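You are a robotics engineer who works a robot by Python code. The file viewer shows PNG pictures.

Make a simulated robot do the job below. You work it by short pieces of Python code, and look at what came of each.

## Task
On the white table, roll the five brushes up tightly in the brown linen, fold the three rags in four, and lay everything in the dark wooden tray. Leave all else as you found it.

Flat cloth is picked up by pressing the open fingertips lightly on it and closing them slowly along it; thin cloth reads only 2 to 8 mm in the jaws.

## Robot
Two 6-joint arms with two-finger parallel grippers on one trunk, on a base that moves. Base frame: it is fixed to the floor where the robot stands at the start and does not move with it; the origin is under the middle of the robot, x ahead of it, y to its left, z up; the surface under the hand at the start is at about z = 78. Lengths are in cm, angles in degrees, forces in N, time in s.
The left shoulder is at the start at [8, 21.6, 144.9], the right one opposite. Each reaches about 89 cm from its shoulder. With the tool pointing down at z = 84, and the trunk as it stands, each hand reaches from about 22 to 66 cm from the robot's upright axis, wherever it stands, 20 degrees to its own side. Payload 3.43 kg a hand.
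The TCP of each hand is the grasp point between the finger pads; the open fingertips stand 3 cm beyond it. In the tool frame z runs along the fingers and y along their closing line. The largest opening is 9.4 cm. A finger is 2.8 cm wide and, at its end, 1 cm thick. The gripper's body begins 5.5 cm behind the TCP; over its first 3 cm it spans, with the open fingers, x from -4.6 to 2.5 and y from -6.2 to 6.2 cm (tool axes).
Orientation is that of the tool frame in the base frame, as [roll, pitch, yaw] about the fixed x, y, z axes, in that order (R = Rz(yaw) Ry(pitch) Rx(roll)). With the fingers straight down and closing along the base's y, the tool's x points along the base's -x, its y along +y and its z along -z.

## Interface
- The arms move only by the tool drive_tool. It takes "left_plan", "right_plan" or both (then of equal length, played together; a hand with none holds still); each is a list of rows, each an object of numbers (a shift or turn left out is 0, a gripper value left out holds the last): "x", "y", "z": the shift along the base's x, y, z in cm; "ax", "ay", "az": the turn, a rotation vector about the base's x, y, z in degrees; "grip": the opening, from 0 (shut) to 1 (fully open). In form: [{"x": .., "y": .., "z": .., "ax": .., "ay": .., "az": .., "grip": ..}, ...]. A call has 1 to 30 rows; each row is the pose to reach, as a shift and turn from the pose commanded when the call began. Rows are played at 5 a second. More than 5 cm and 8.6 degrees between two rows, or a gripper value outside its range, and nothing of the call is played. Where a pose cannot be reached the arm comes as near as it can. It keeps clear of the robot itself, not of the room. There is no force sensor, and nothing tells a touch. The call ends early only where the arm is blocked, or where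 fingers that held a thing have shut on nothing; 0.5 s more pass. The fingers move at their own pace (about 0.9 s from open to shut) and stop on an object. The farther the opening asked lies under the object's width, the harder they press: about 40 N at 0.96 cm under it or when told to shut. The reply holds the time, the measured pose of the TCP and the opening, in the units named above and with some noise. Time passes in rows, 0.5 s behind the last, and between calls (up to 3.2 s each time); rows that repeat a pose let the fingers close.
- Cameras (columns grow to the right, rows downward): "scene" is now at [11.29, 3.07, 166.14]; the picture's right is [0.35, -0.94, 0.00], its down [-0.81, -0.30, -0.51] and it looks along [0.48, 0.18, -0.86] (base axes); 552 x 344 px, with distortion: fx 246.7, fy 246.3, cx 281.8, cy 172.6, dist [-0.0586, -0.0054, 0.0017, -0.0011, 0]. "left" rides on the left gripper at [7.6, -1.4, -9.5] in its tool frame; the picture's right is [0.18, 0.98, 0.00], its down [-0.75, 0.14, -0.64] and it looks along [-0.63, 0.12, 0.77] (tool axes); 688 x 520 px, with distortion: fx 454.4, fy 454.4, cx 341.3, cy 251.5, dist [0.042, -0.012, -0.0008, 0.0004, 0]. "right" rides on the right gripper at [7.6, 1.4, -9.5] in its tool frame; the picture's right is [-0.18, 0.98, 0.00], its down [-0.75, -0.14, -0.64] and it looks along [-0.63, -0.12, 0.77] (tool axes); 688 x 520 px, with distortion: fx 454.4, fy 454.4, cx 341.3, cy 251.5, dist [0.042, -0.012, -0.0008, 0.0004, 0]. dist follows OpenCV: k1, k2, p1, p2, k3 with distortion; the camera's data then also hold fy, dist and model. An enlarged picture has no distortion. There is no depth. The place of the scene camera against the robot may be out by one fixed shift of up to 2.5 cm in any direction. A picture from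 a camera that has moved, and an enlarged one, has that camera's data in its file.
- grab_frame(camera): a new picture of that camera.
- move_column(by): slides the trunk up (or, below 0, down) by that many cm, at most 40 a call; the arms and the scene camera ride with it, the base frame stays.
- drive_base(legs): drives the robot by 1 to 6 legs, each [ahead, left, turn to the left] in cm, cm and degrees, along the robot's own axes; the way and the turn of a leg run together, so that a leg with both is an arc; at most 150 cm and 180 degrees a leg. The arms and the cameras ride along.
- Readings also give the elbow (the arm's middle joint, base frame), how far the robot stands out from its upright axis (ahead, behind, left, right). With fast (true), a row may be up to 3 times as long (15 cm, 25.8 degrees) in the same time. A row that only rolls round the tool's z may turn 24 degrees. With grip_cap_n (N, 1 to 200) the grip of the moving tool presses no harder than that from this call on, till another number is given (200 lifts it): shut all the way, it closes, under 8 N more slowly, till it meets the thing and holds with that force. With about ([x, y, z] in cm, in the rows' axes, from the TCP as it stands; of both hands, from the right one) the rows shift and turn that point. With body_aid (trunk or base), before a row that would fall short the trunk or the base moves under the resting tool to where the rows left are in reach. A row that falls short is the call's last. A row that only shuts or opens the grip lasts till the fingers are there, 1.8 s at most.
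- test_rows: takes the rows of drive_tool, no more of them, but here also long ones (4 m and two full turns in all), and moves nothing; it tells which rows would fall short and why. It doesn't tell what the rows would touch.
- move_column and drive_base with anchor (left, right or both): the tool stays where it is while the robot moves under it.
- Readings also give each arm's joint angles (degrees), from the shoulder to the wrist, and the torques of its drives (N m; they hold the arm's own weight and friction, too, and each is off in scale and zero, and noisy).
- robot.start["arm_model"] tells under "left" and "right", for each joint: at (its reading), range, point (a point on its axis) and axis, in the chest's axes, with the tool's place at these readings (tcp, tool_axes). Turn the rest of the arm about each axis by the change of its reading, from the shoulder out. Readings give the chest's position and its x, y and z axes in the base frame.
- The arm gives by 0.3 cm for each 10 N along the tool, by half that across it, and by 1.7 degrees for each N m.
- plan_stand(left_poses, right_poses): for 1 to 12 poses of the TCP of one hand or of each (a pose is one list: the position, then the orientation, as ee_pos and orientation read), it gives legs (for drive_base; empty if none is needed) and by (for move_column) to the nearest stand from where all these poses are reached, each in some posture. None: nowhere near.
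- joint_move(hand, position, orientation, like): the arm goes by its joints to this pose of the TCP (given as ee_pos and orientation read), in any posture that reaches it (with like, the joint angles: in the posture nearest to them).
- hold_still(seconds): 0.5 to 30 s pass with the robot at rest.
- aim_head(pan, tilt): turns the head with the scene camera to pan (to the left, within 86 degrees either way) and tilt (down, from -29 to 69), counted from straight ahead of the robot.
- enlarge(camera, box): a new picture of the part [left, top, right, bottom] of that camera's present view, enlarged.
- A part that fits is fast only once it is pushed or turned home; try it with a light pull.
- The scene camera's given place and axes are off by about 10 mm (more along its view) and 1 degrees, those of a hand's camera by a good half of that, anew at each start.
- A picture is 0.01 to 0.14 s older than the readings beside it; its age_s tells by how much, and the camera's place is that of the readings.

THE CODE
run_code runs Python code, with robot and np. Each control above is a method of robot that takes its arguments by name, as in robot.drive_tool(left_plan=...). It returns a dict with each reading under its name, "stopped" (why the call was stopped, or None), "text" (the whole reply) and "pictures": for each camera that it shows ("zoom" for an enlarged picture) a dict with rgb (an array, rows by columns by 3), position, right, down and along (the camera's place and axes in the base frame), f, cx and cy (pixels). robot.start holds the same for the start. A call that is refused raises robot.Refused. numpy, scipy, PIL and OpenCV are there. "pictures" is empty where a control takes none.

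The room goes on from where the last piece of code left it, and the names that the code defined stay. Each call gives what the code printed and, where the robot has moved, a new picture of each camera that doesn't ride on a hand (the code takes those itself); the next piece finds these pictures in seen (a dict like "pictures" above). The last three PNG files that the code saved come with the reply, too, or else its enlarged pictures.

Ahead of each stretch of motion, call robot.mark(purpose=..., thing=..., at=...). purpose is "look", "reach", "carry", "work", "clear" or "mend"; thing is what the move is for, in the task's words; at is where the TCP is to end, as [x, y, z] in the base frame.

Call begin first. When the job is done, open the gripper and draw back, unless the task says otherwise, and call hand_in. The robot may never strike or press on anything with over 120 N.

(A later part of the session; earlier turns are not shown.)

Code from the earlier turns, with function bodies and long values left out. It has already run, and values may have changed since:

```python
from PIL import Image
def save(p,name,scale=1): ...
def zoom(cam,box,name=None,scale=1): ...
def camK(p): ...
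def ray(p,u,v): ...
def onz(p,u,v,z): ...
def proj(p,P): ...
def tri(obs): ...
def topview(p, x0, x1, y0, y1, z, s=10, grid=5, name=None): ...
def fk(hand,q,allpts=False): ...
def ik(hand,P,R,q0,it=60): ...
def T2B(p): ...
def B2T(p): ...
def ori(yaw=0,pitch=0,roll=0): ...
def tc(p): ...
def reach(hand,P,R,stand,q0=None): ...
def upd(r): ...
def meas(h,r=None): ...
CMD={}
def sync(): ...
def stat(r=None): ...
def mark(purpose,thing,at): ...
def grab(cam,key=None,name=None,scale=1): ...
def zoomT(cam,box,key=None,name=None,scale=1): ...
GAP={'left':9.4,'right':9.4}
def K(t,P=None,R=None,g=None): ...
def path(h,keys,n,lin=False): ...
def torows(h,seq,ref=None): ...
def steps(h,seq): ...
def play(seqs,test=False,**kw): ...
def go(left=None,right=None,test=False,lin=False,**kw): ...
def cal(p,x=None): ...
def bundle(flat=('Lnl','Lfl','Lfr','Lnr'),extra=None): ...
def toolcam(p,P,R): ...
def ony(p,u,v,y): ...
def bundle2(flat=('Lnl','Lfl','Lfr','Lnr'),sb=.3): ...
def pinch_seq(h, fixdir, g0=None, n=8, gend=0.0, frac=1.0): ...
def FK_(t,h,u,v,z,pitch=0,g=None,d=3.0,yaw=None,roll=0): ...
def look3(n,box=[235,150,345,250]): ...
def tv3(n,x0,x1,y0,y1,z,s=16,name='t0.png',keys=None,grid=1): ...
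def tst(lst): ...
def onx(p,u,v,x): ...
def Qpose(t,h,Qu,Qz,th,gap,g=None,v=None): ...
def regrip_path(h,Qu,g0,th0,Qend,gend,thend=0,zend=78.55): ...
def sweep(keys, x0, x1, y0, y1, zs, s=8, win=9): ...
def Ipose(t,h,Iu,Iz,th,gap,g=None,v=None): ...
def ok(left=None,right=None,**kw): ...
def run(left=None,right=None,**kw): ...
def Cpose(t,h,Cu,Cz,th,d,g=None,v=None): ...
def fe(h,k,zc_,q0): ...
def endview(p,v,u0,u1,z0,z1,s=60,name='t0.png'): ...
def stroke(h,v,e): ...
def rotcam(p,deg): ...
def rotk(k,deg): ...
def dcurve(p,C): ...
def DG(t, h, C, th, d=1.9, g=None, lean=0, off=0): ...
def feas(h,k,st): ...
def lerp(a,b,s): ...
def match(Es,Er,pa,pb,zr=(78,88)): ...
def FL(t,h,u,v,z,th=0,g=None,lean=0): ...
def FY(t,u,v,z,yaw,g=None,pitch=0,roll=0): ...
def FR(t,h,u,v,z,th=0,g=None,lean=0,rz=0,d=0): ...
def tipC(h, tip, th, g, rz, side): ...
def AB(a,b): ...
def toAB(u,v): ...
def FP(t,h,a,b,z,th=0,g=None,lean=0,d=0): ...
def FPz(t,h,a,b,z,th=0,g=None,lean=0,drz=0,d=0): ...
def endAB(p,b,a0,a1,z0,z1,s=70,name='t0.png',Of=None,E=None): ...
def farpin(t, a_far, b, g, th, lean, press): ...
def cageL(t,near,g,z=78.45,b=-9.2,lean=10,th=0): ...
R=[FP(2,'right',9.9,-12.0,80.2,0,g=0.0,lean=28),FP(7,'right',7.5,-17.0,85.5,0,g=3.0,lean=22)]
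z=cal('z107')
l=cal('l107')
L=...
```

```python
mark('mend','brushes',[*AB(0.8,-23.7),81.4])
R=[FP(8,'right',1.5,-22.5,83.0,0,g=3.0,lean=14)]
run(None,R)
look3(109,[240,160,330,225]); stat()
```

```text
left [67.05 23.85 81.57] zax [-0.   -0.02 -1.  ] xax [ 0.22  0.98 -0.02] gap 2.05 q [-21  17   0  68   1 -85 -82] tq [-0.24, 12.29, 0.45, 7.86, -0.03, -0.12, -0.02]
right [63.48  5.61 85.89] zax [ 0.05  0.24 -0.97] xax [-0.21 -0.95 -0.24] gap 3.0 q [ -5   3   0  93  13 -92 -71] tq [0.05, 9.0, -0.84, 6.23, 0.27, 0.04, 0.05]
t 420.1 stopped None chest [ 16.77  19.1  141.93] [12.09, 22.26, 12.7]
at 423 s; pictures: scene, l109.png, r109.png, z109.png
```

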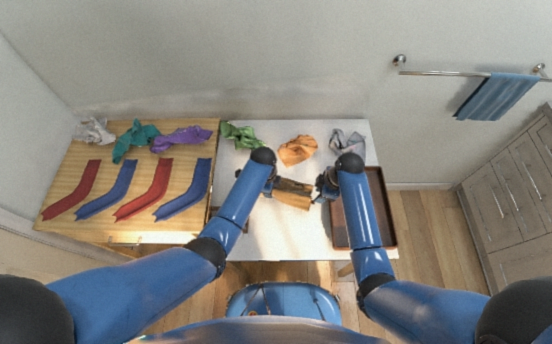

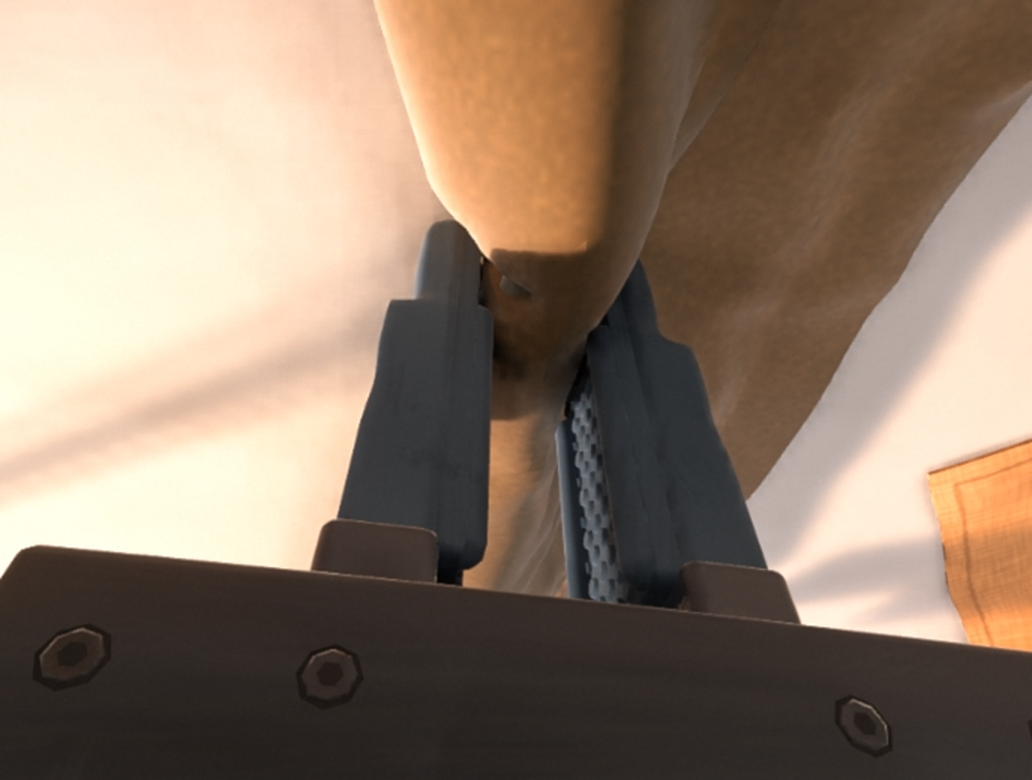

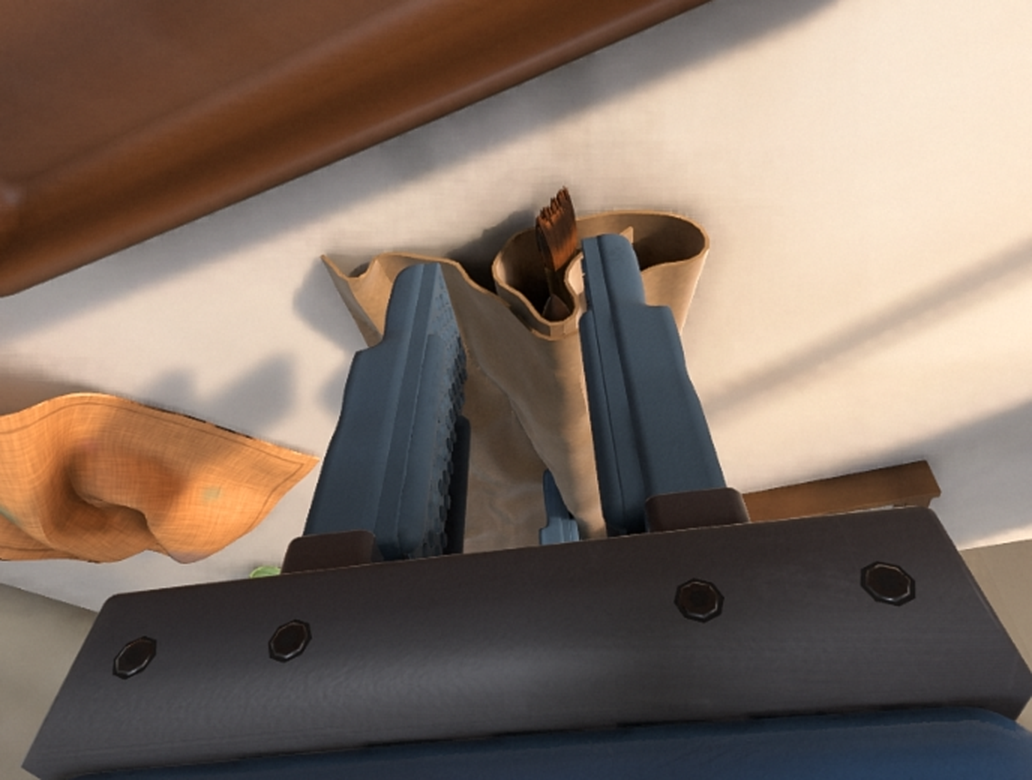

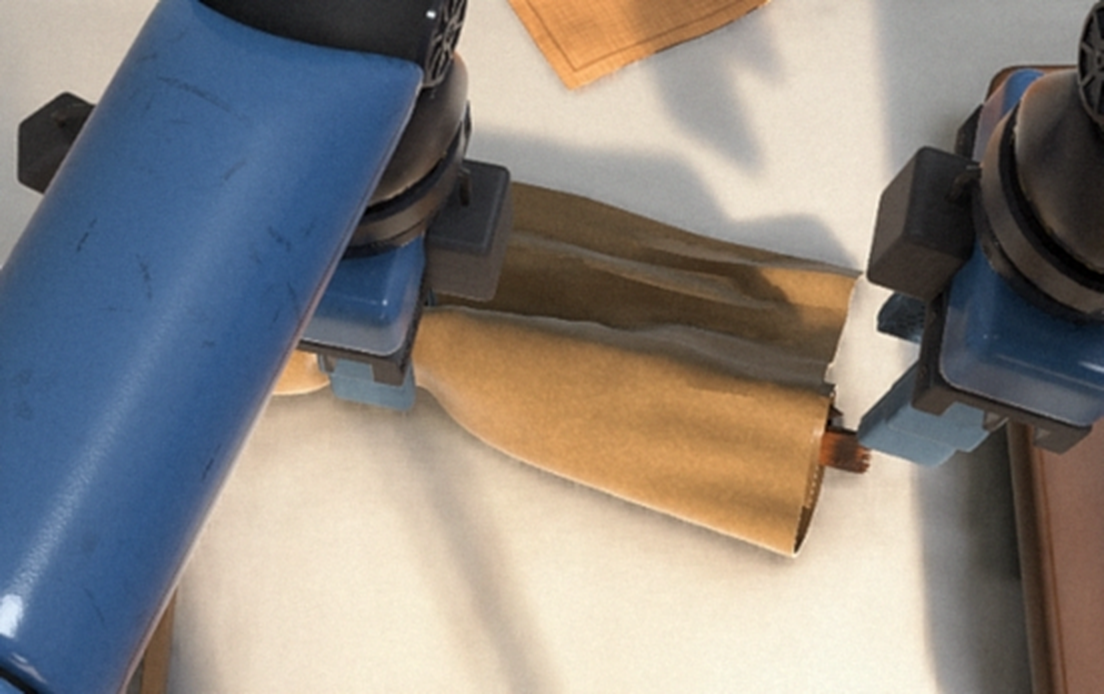

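```python
p=zoomT('right',[200,105,490,260],'zr109')
im=(255*(p['rgb']/255.)**.55).astype(np.uint8); Image.fromarray(im).resize((1100,int(1100*im.shape[0]/im.shape[1])),Image.BICUBIC).save('t0.png')
endAB(cal(p),-20.2,-6,10,77,84,s=68,name='t1.png')
z=cal('z109'); r=cal('r109')
X,e=tri([(cal('z108'),874/2,452/2),(r,555/1.5,197/1.5)]); print('flat head',toAB(*X[:2]),X[2],e)
X,e=tri([(z,797/2,553/2),(r,707/1.5,238/1.5)]); print('near fold',toAB(*X[:2]),X[2],e)
X,e=tri([(z,862/2,272/2),(r,321/1.5,256/1.5)]); print('tail corner',toAB(*X[:2]),X[2],e)
```

```text
flat head [  0.47 -21.97] 79.02020621850616 [0.1, 0.1]
near fold [ -3.66 -19.97] 79.35507714381777 [0.02, 0.02]
tail corner [  7.72 -20.48] 78.0115050084552 [0.01, 0.01]
at 424 s; pictures: t0.png, t1.png
```

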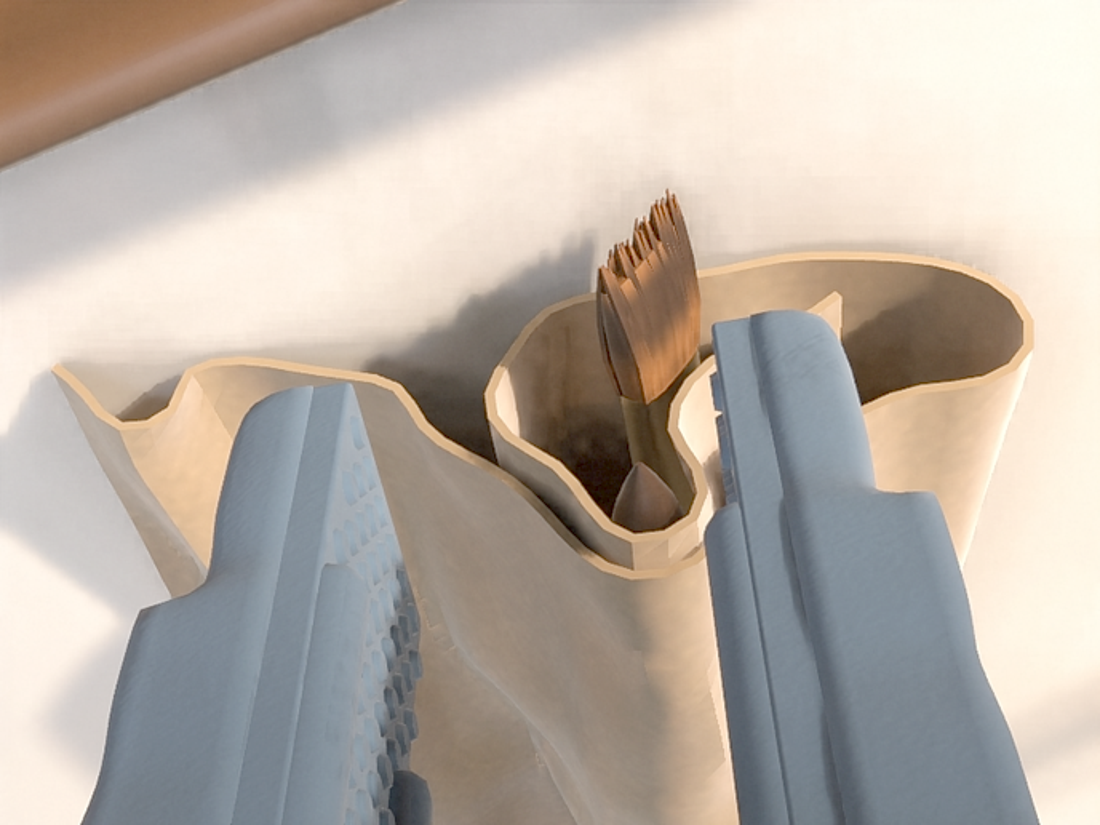

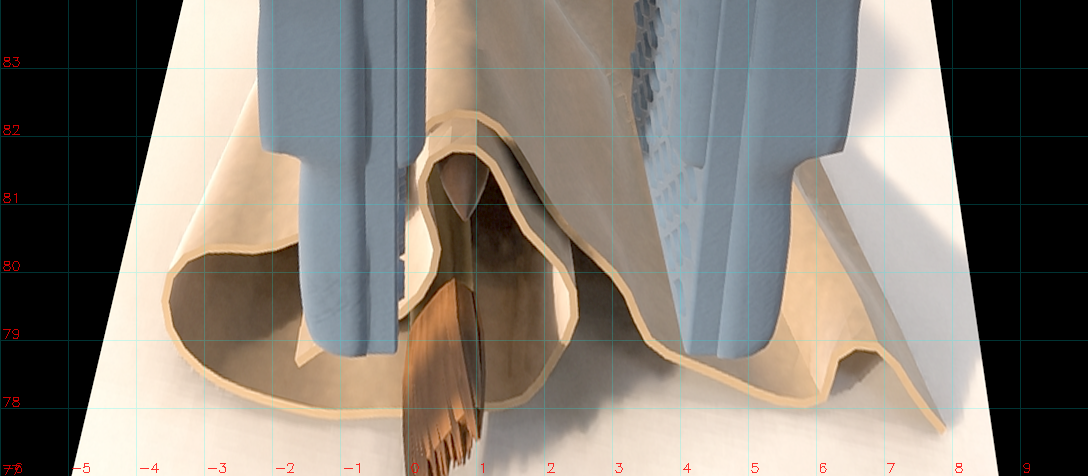

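```python
mark('work','brown linen',[*AB(10,-12.0),81.3])
zc=78.15+1.4*np.sin(np.radians(18))-0.17
R=[FP(6,'right',6.2,-14.0,82.0,0,g=0.3,lean=18),FP(9,'right',5.6,-12.0,79.3,0,g=0.0,lean=18),FP(11,'right',5.6,-12.0,zc,0,g=0.0,lean=18),FP(12,'right',5.65,-12.0,zc,0,g=0.0,lean=18),FP(24,'right',10.2,-12.0,zc,0,g=0.0,lean=18)]
run(None,R,lin=True)
look3(110,[240,160,330,225]); stat(); print(CMD['right'][0])
```

```text
left [67.07 23.81 81.57] zax [ 0.   -0.02 -1.  ] xax [ 0.22  0.98 -0.02] gap 2.05 q [-21  17   0  68   1 -85 -82] tq [-0.06, 11.29, 0.32, 7.91, -0.13, -0.45, -0.05]
right [74.3  13.79 81.38] zax [ 0.07  0.31 -0.95] xax [-0.21 -0.93 -0.31] gap 0.0 q [-12  25   0  54  18 -72 -70] tq [1.32, 13.69, -0.79, 5.57, -0.26, 0.36, 0.02]
t 429.2 stopped None chest [ 16.76  19.1  141.93] [12.09, 22.26, 12.7]
[74.31 13.75 81.27]
at 432 s; pictures: scene, l110.png, r110.png, z110.png
```

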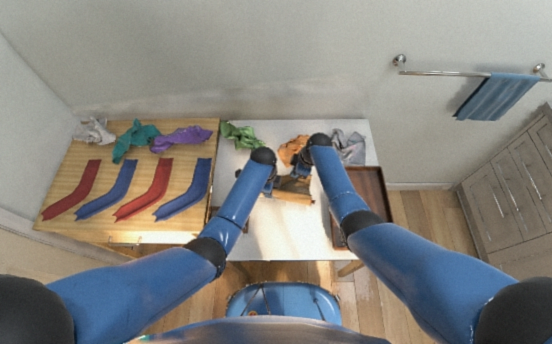

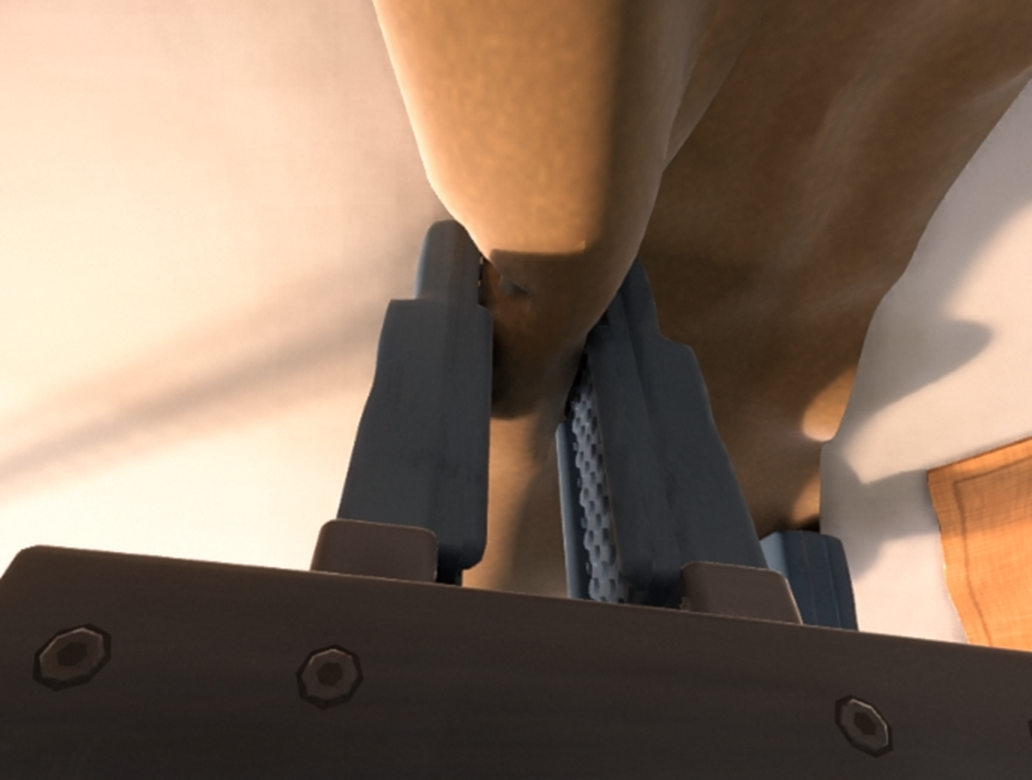

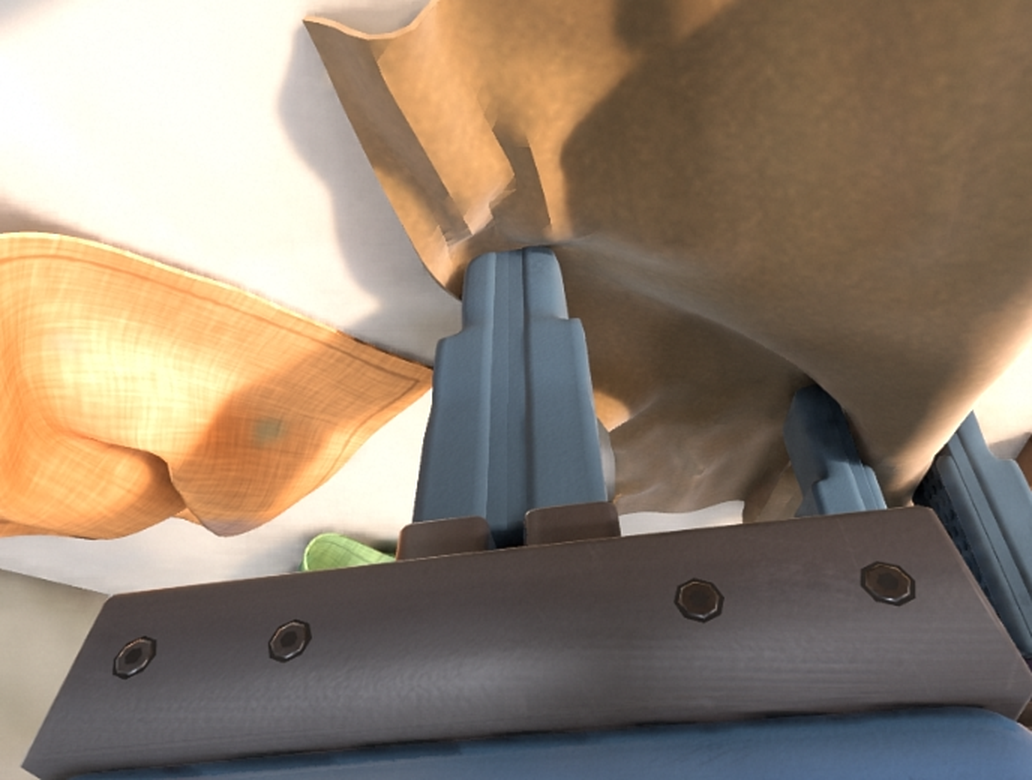

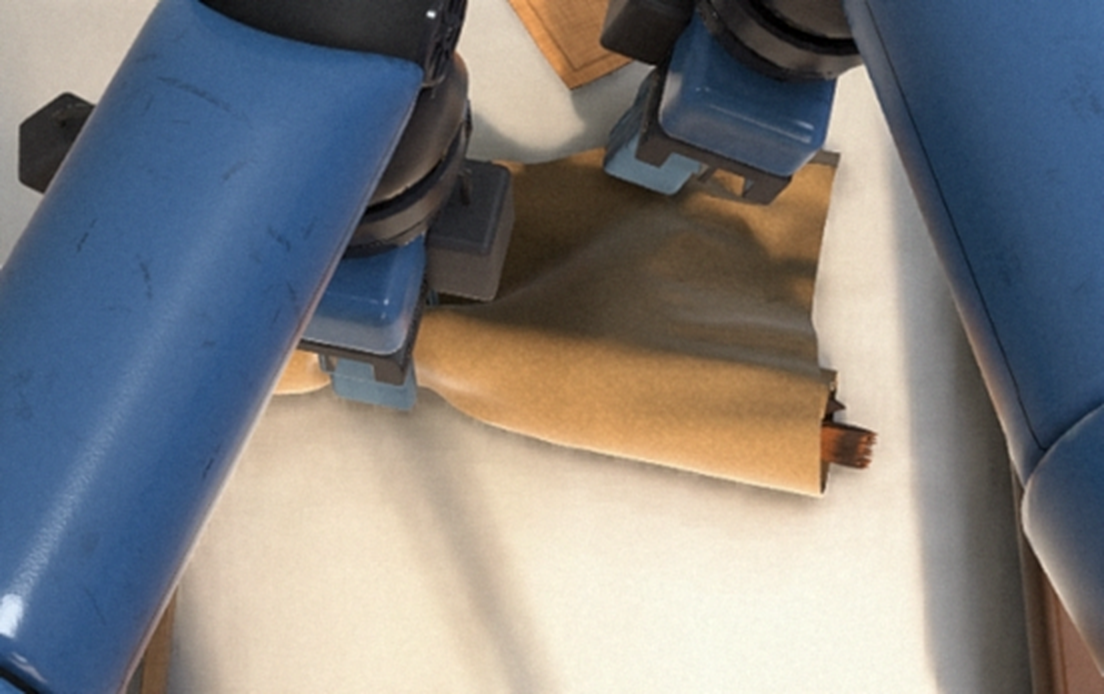

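```python
mark('work','brown linen',[*AB(0.9,-14.4),81.5])
R=[FP(2,'right',10.0,-12.2,80.3,0,g=0.0,lean=18),FP(6,'right',5.5,-13.8,83.3,2,g=4.0,lean=12),FP(9,'right',1.1,-14.4,82.8,3,g=6.2,lean=7),FP(14,'right',1.1,-14.4,78.5,3,g=6.2,lean=7),FP(22,'right',0.9,-14.4,78.42,4,g=2.7,lean=7)]
run(None,R,lin=True,grip_cap_n=200)
look3(111,[240,160,330,225]); stat(); print(CMD['right'][0])
```

```text
left [67.06 23.83 81.57] zax [-0.   -0.02 -1.  ] xax [ 0.22  0.98 -0.02] gap 2.05 q [-21  17   0  68   1 -85 -82] tq [-0.47, 12.39, -0.13, 7.74, -0.01, 0.16, 0.0]
right [64.61 14.   81.41] zax [ 0.09  0.11 -0.99] xax [-0.21 -0.97 -0.12] gap 2.73 q [-20   8   0  79   4 -81 -58] tq [0.51, 10.32, -0.81, 5.68, 0.21, -0.11, 0.02]
t 437.2 stopped None chest [ 16.77  19.1  141.93] [12.09, 22.26, 12.7]
[64.63 14.04 81.39]
at 437 s; pictures: scene, l111.png, r111.png, z111.png
```

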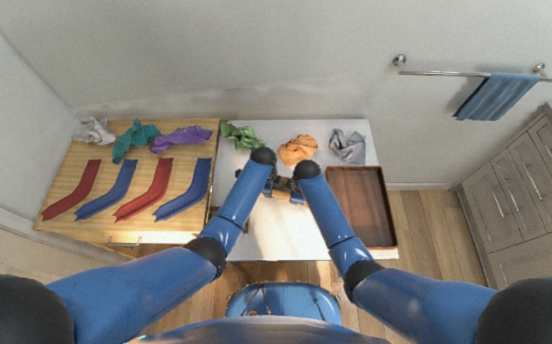

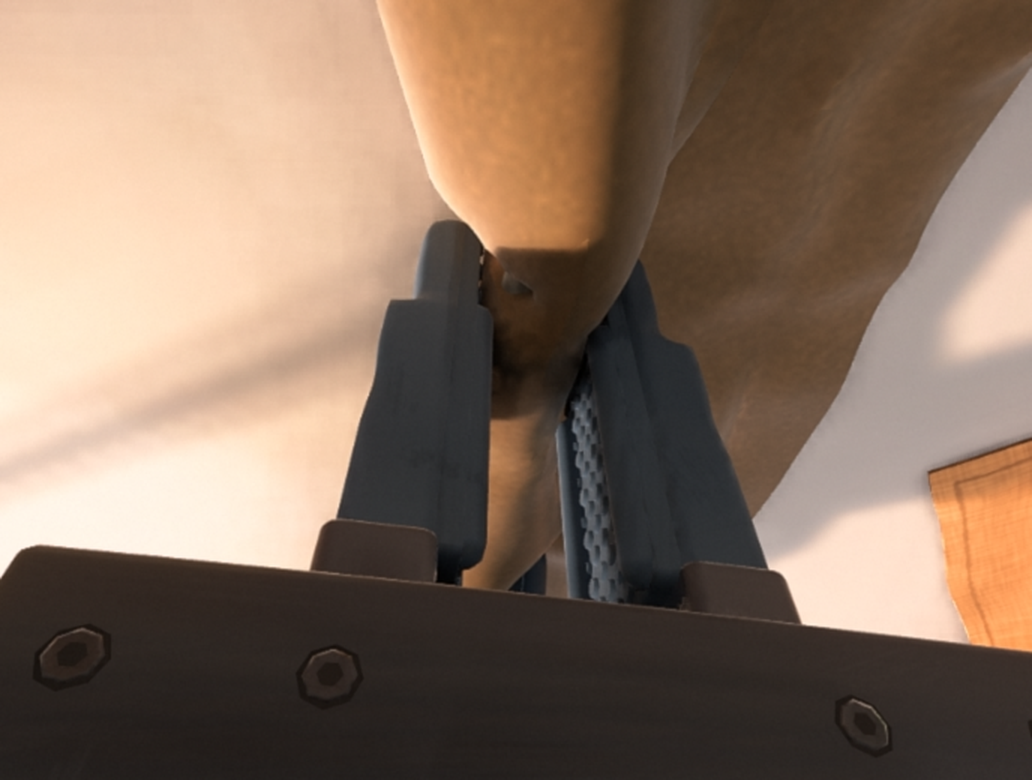

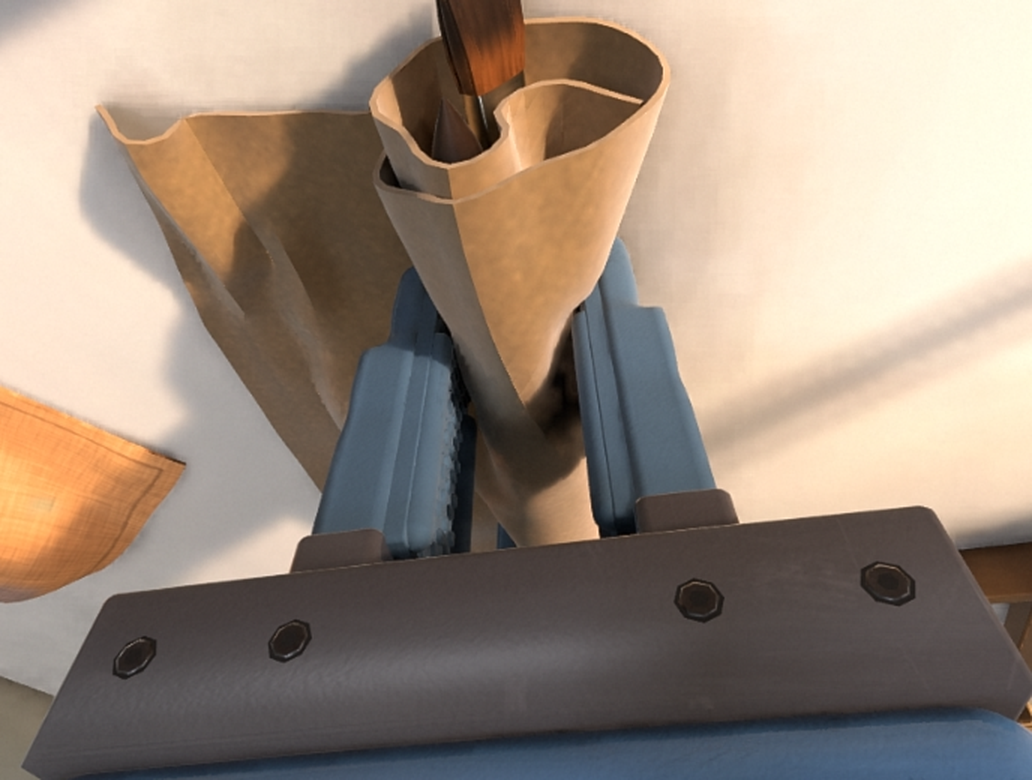

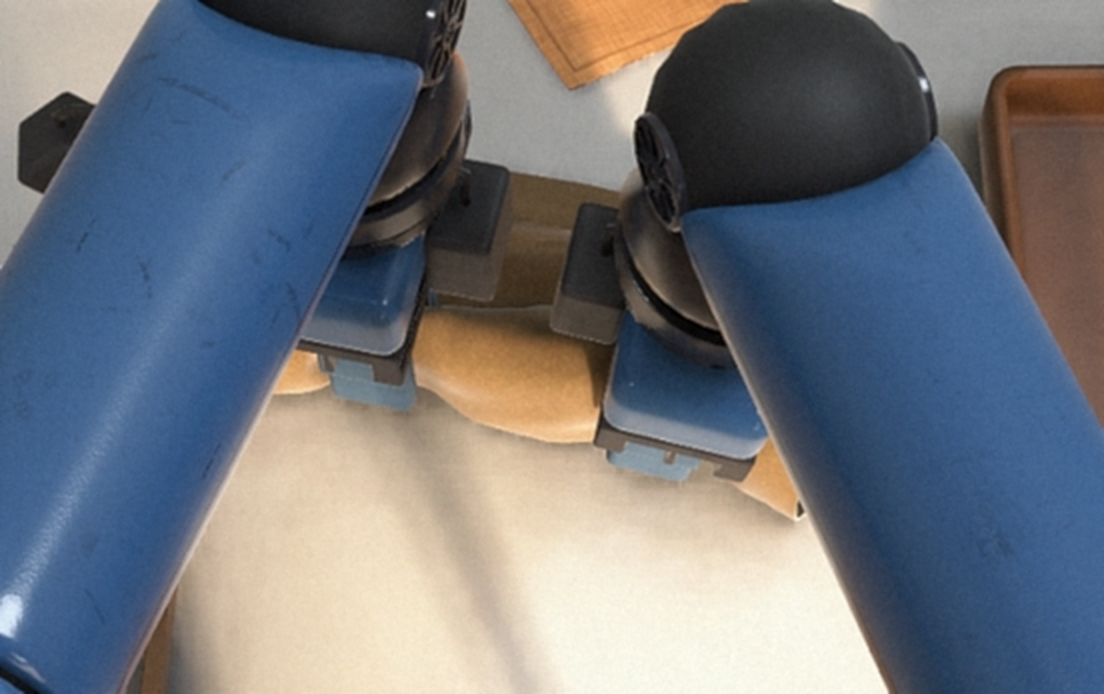

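```python
mark('reach','brown linen',[*AB(6,-6.0),84])
GAP['left']=2.1
L=[FP(4,'left',0.8,-4.7,78.6,0,g=3.3,lean=1),FP(8,'left',0.9,-4.3,82.6,0,g=3.4,lean=8),FP(13,'left',5.8,-5.5,82.0,0,g=0.6,lean=22)]
run(L,None,lin=True,grip_cap_n=200)
look3(112,[240,160,330,225]); stat()
```

```text
left [71.88 23.11 84.77] zax [-0.08 -0.36 -0.93] xax [ 0.21  0.9  -0.37] gap 0.68 q [-12  25   0  59  22 -85 -93] tq [-0.74, 14.61, 0.01, 8.53, 0.37, -0.03, 0.05]
right [64.61 14.01 81.4 ] zax [ 0.09  0.11 -0.99] xax [-0.21 -0.97 -0.12] gap 2.73 q [-20   8   0  79   4 -81 -58] tq [0.47, 10.53, -0.81, 6.07, 0.11, 0.11, 0.04]
t 440.8 stopped None chest [ 16.8   19.12 141.93] [12.09, 22.26, 12.7]
at 444 s; pictures: scene, l112.png, r112.png, z112.png
```

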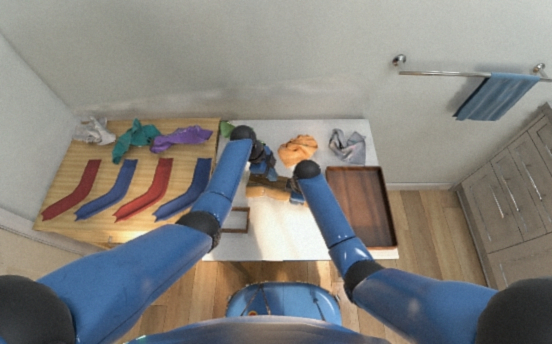

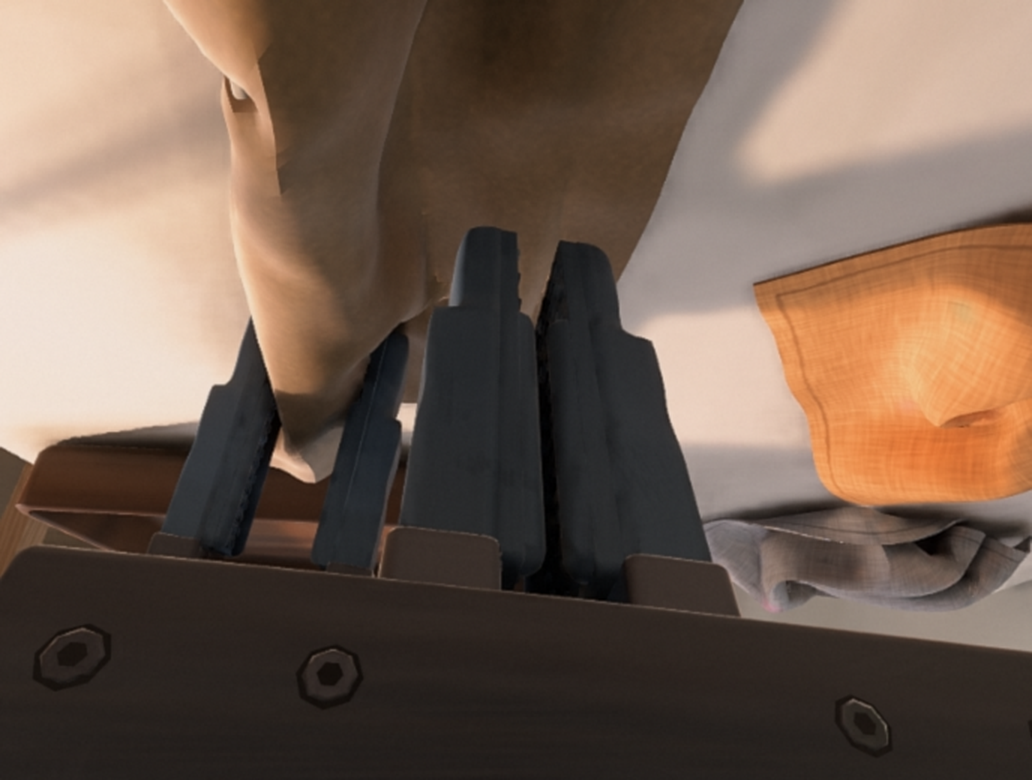

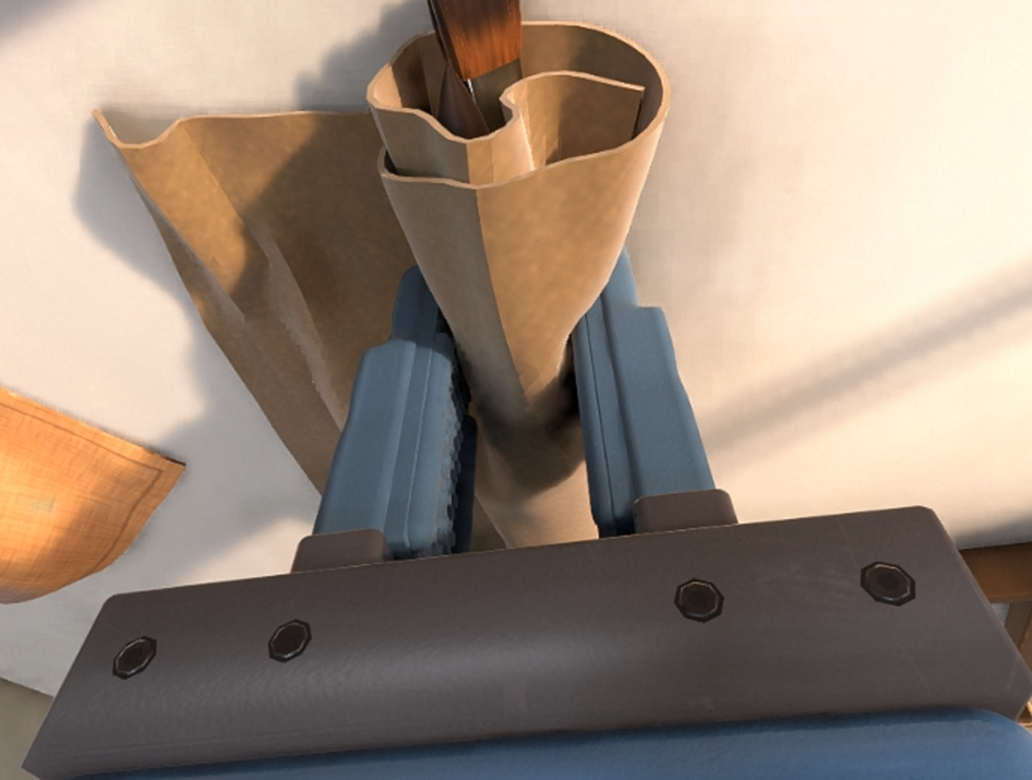

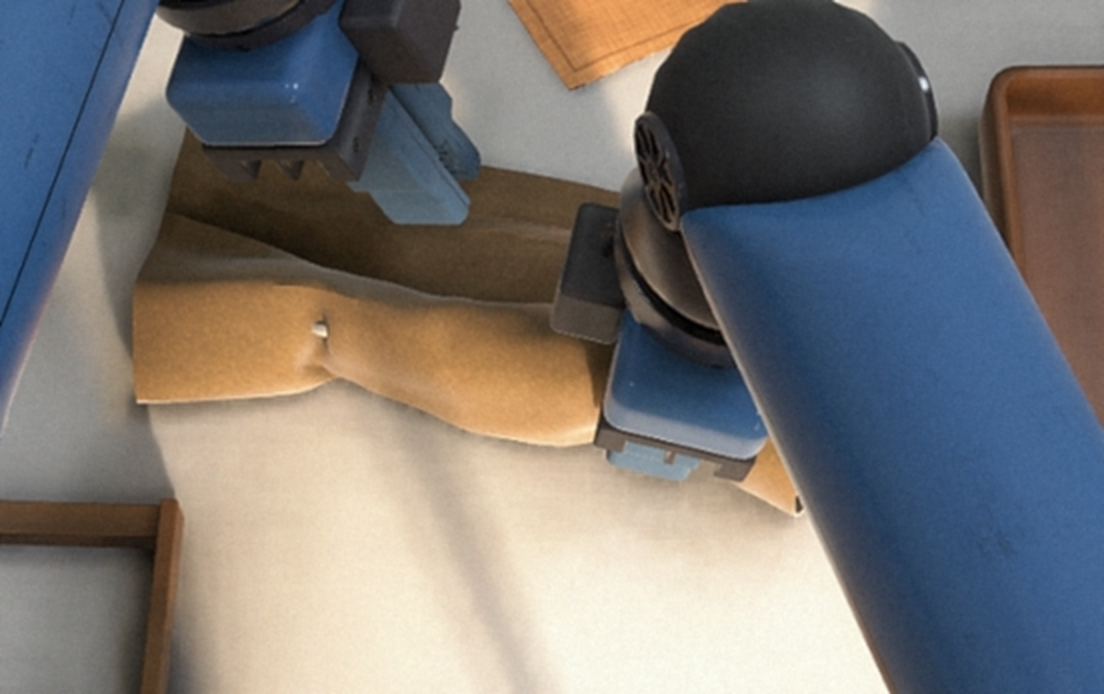

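```python
p1=zoomT('left',[110,10,230,130],'zl112','t0.png',1.5)
p2=zoomT('scene',[250,178,282,204],'zs112','t1.png',2)
z=cal('z112'); l=cal('l112')
X,e=tri([(z,318/2,328/2),(l,238/1.5,90/1.5)]); print('tip',toAB(*X[:2]),X[2],e)
for e in [(138,403),(250,397),(330,378),(400,400),(480,435),(590,443)]:
    X=onz(z,e[0]/2,e[1]/2,79.0); print('near',toAB(*X[:2]))
for e in [(185,128),(480,167),(615,190)]:
    X=onz(z,e[0]/2,e[1]/2,78.3); print('edge',toAB(*X[:2]))
for e in [(742,0),(690,120),(620,280)]:
    X=onz(l,e[0]/1.5,e[1]/1.5,78.3); print('edgeL',toAB(*X[:2]))
```

```text
tip [ 0.23 -2.7 ] 80.86996547398314 [0.11, 0.11]
near [-3.15  3.03]
near [-2.09 -0.67]
near [-0.81 -3.17]
near [-1.08 -5.73]
near [-1.74 -8.71]
near [ -1.2  -12.44]
edge [7.97 4.69]
edge [ 8.74 -6.25]
edge [  8.88 -11.23]
edgeL [ 8.49 -1.08]
edgeL [ 8.66 -3.68]
edgeL [ 9.   -9.35]
at 448 s; pictures: t0.png, t1.png
```

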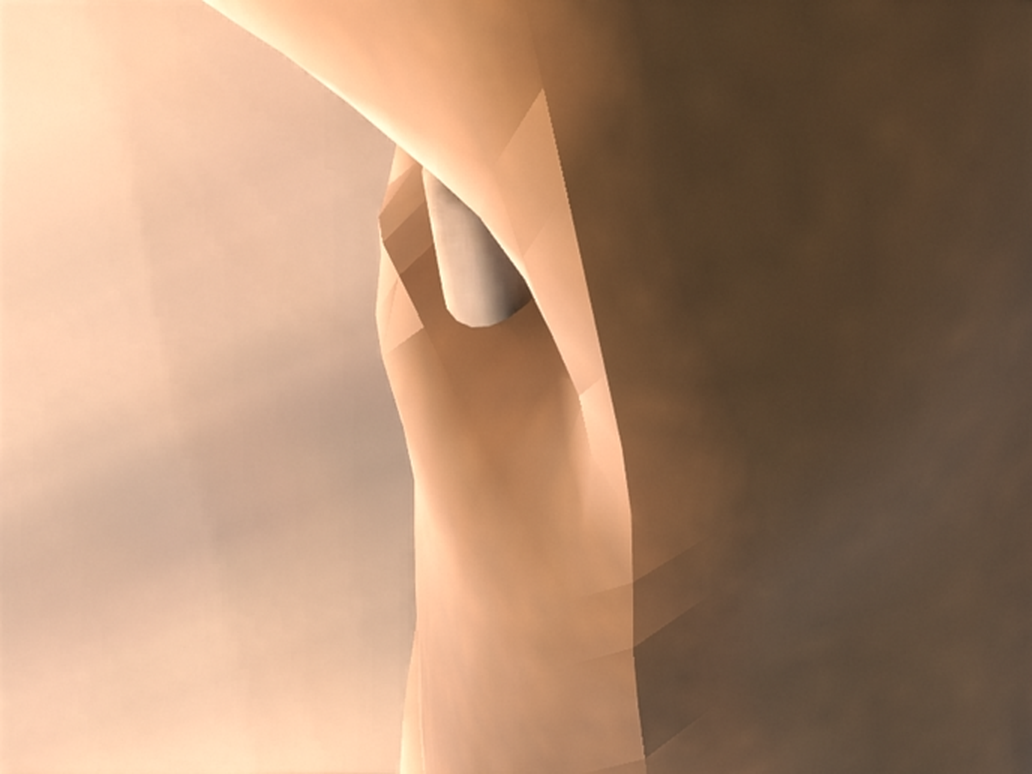

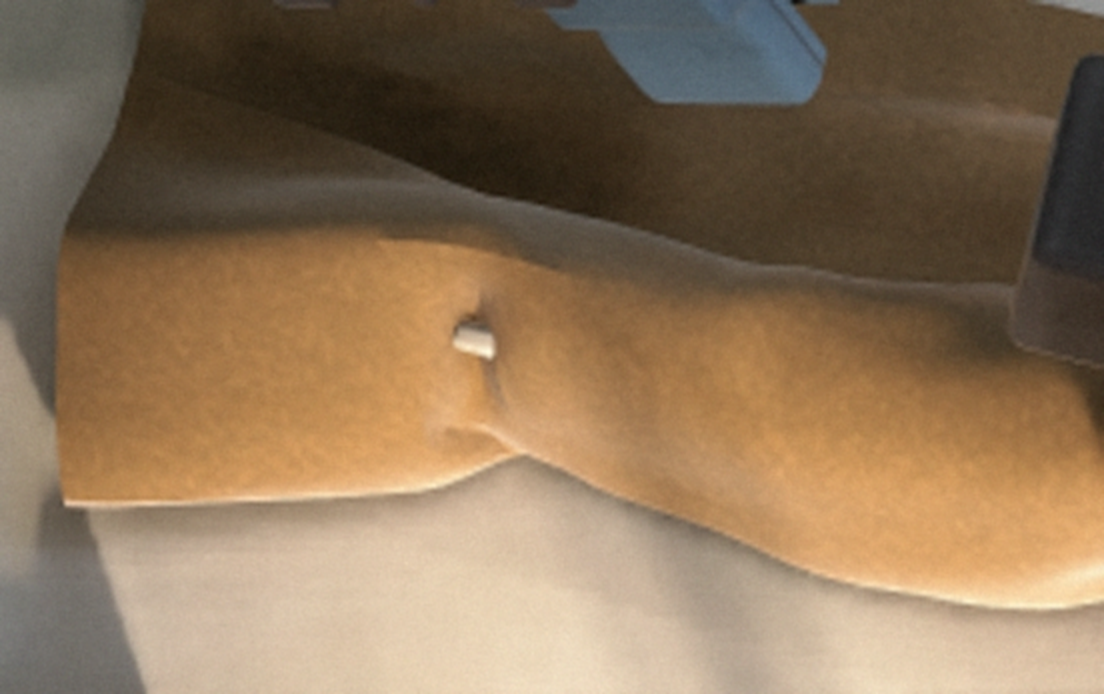

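```python
mark('work','brown linen',[*AB(5.5,-6.0),81.5])
GAP['left']=0.65
th=-5;ln=12
L=[FP(3,'left',4.6,-5.8,79.8,th,g=0.35,lean=ln),farpin(6,4.6,-5.8,0.35,th,ln,0.13),farpin(7,4.62,-5.8,0.35,th,ln,0.14),farpin(19,7.7,-5.8,4.2,th,ln,0.14)]
run(L,None,lin=True)
look3(113,[240,160,330,225]); stat(); print(CMD['left'][0])
```

```text
left [71.75 22.28 81.57] zax [-0.12 -0.18 -0.98] xax [ 0.2   0.96 -0.21] gap 4.16 q [-16  31   0  46  12 -80 -88] tq [-0.21, 14.68, 0.44, 6.32, 0.11, 0.15, -0.01]
right [64.6  14.02 81.39] zax [ 0.09  0.11 -0.99] xax [-0.21 -0.97 -0.12] gap 2.73 q [-21   8   0  79   4 -81 -58] tq [0.41, 10.35, -0.79, 6.21, 0.06, 0.11, 0.02]
t 453.4 stopped None chest [ 16.73  19.1  141.93] [12.09, 22.26, 12.7]
[71.78 22.26 81.48]
at 456 s; pictures: scene, l113.png, r113.png, z113.png
```

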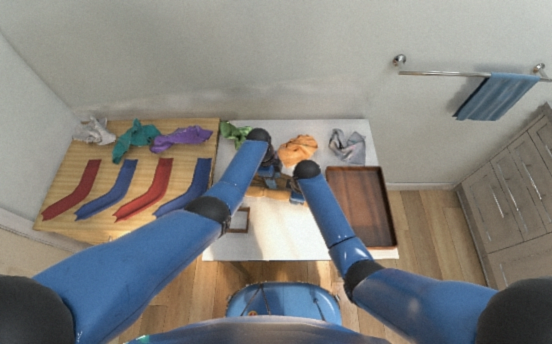

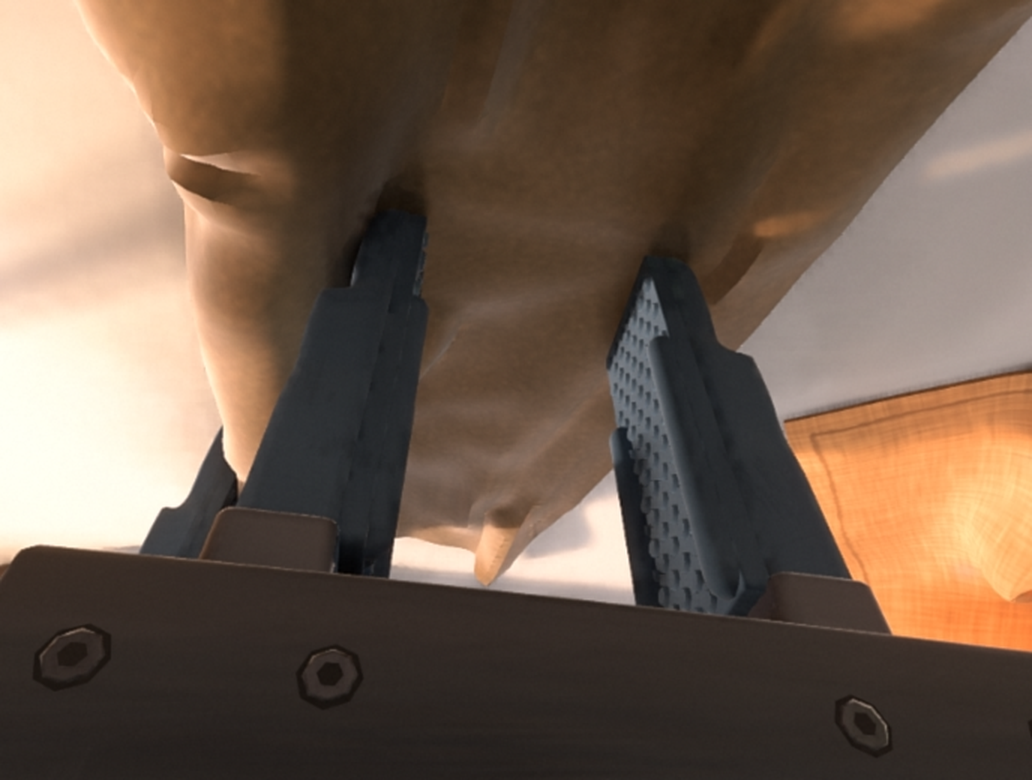

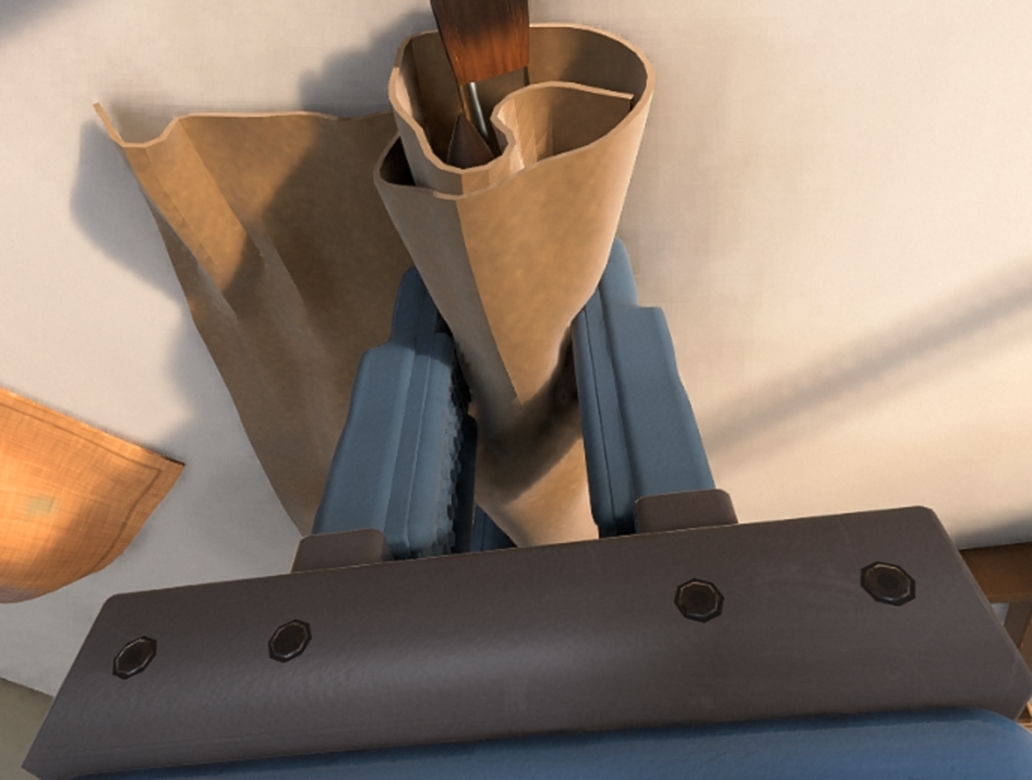

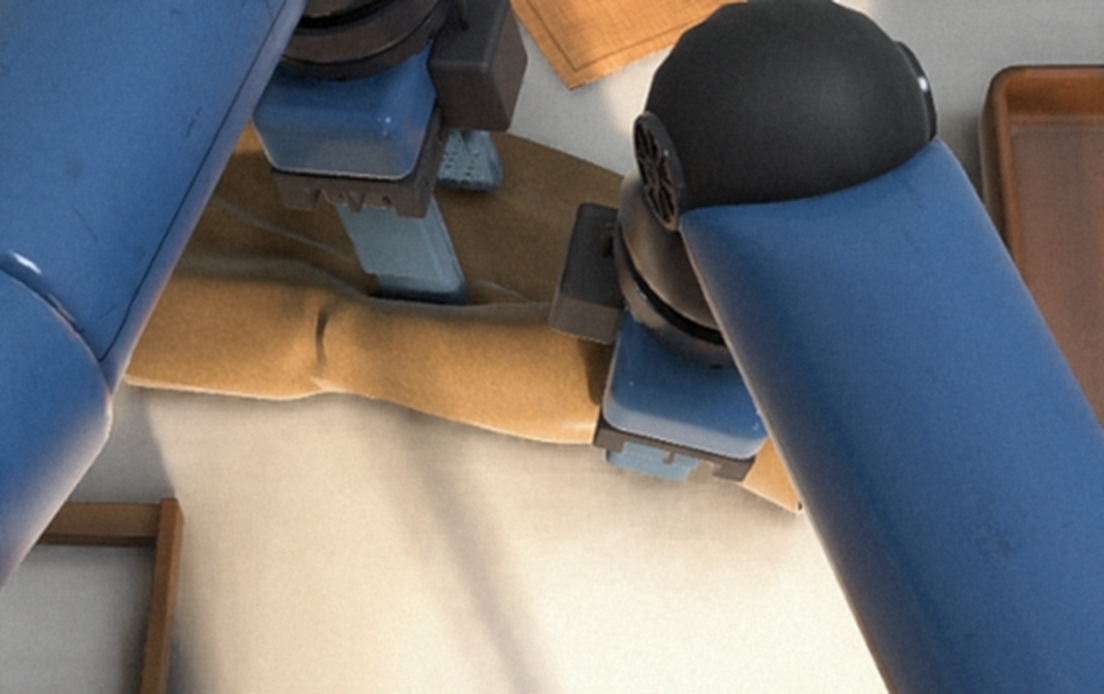

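```python
mark('work','brown linen',[*AB(0.7,-5.6),81.4])
L=[FP(3,'left',5.6,-5.7,81.3,-3,g=4.3,lean=11),FP(5,'left',4.0,-5.6,82.7,0,g=4.6,lean=9),FP(8,'left',0.6,-5.6,82.4,3,g=4.8,lean=7),FP(13,'left',0.55,-5.6,78.5,3,g=4.8,lean=7),FP(18,'left',0.75,-5.6,78.42,4,g=2.6,lean=7)]
run(L,None,lin=True)
look3(114,[240,160,330,225]); stat(); print(CMD['left'][0])
```

```text
left [66.56 23.41 81.44] zax [ 0.04 -0.14 -0.99] xax [ 0.22  0.97 -0.12] gap 2.62 q [-20  13   0  73   7 -81 -84] tq [0.0, 11.4, 0.13, 8.34, 0.15, 0.19, -0.01]
right [64.64 14.02 81.37] zax [ 0.09  0.11 -0.99] xax [-0.21 -0.97 -0.12] gap 2.73 q [-21   8   0  79   4 -81 -58] tq [0.5, 10.34, -0.81, 6.27, 0.05, 0.1, 0.03]
t 460.4 stopped None chest [ 16.8   19.1  141.93] [12.09, 22.26, 12.7]
[66.58 23.37 81.39]
at 463 s; pictures: scene, l114.png, r114.png, z114.png
```

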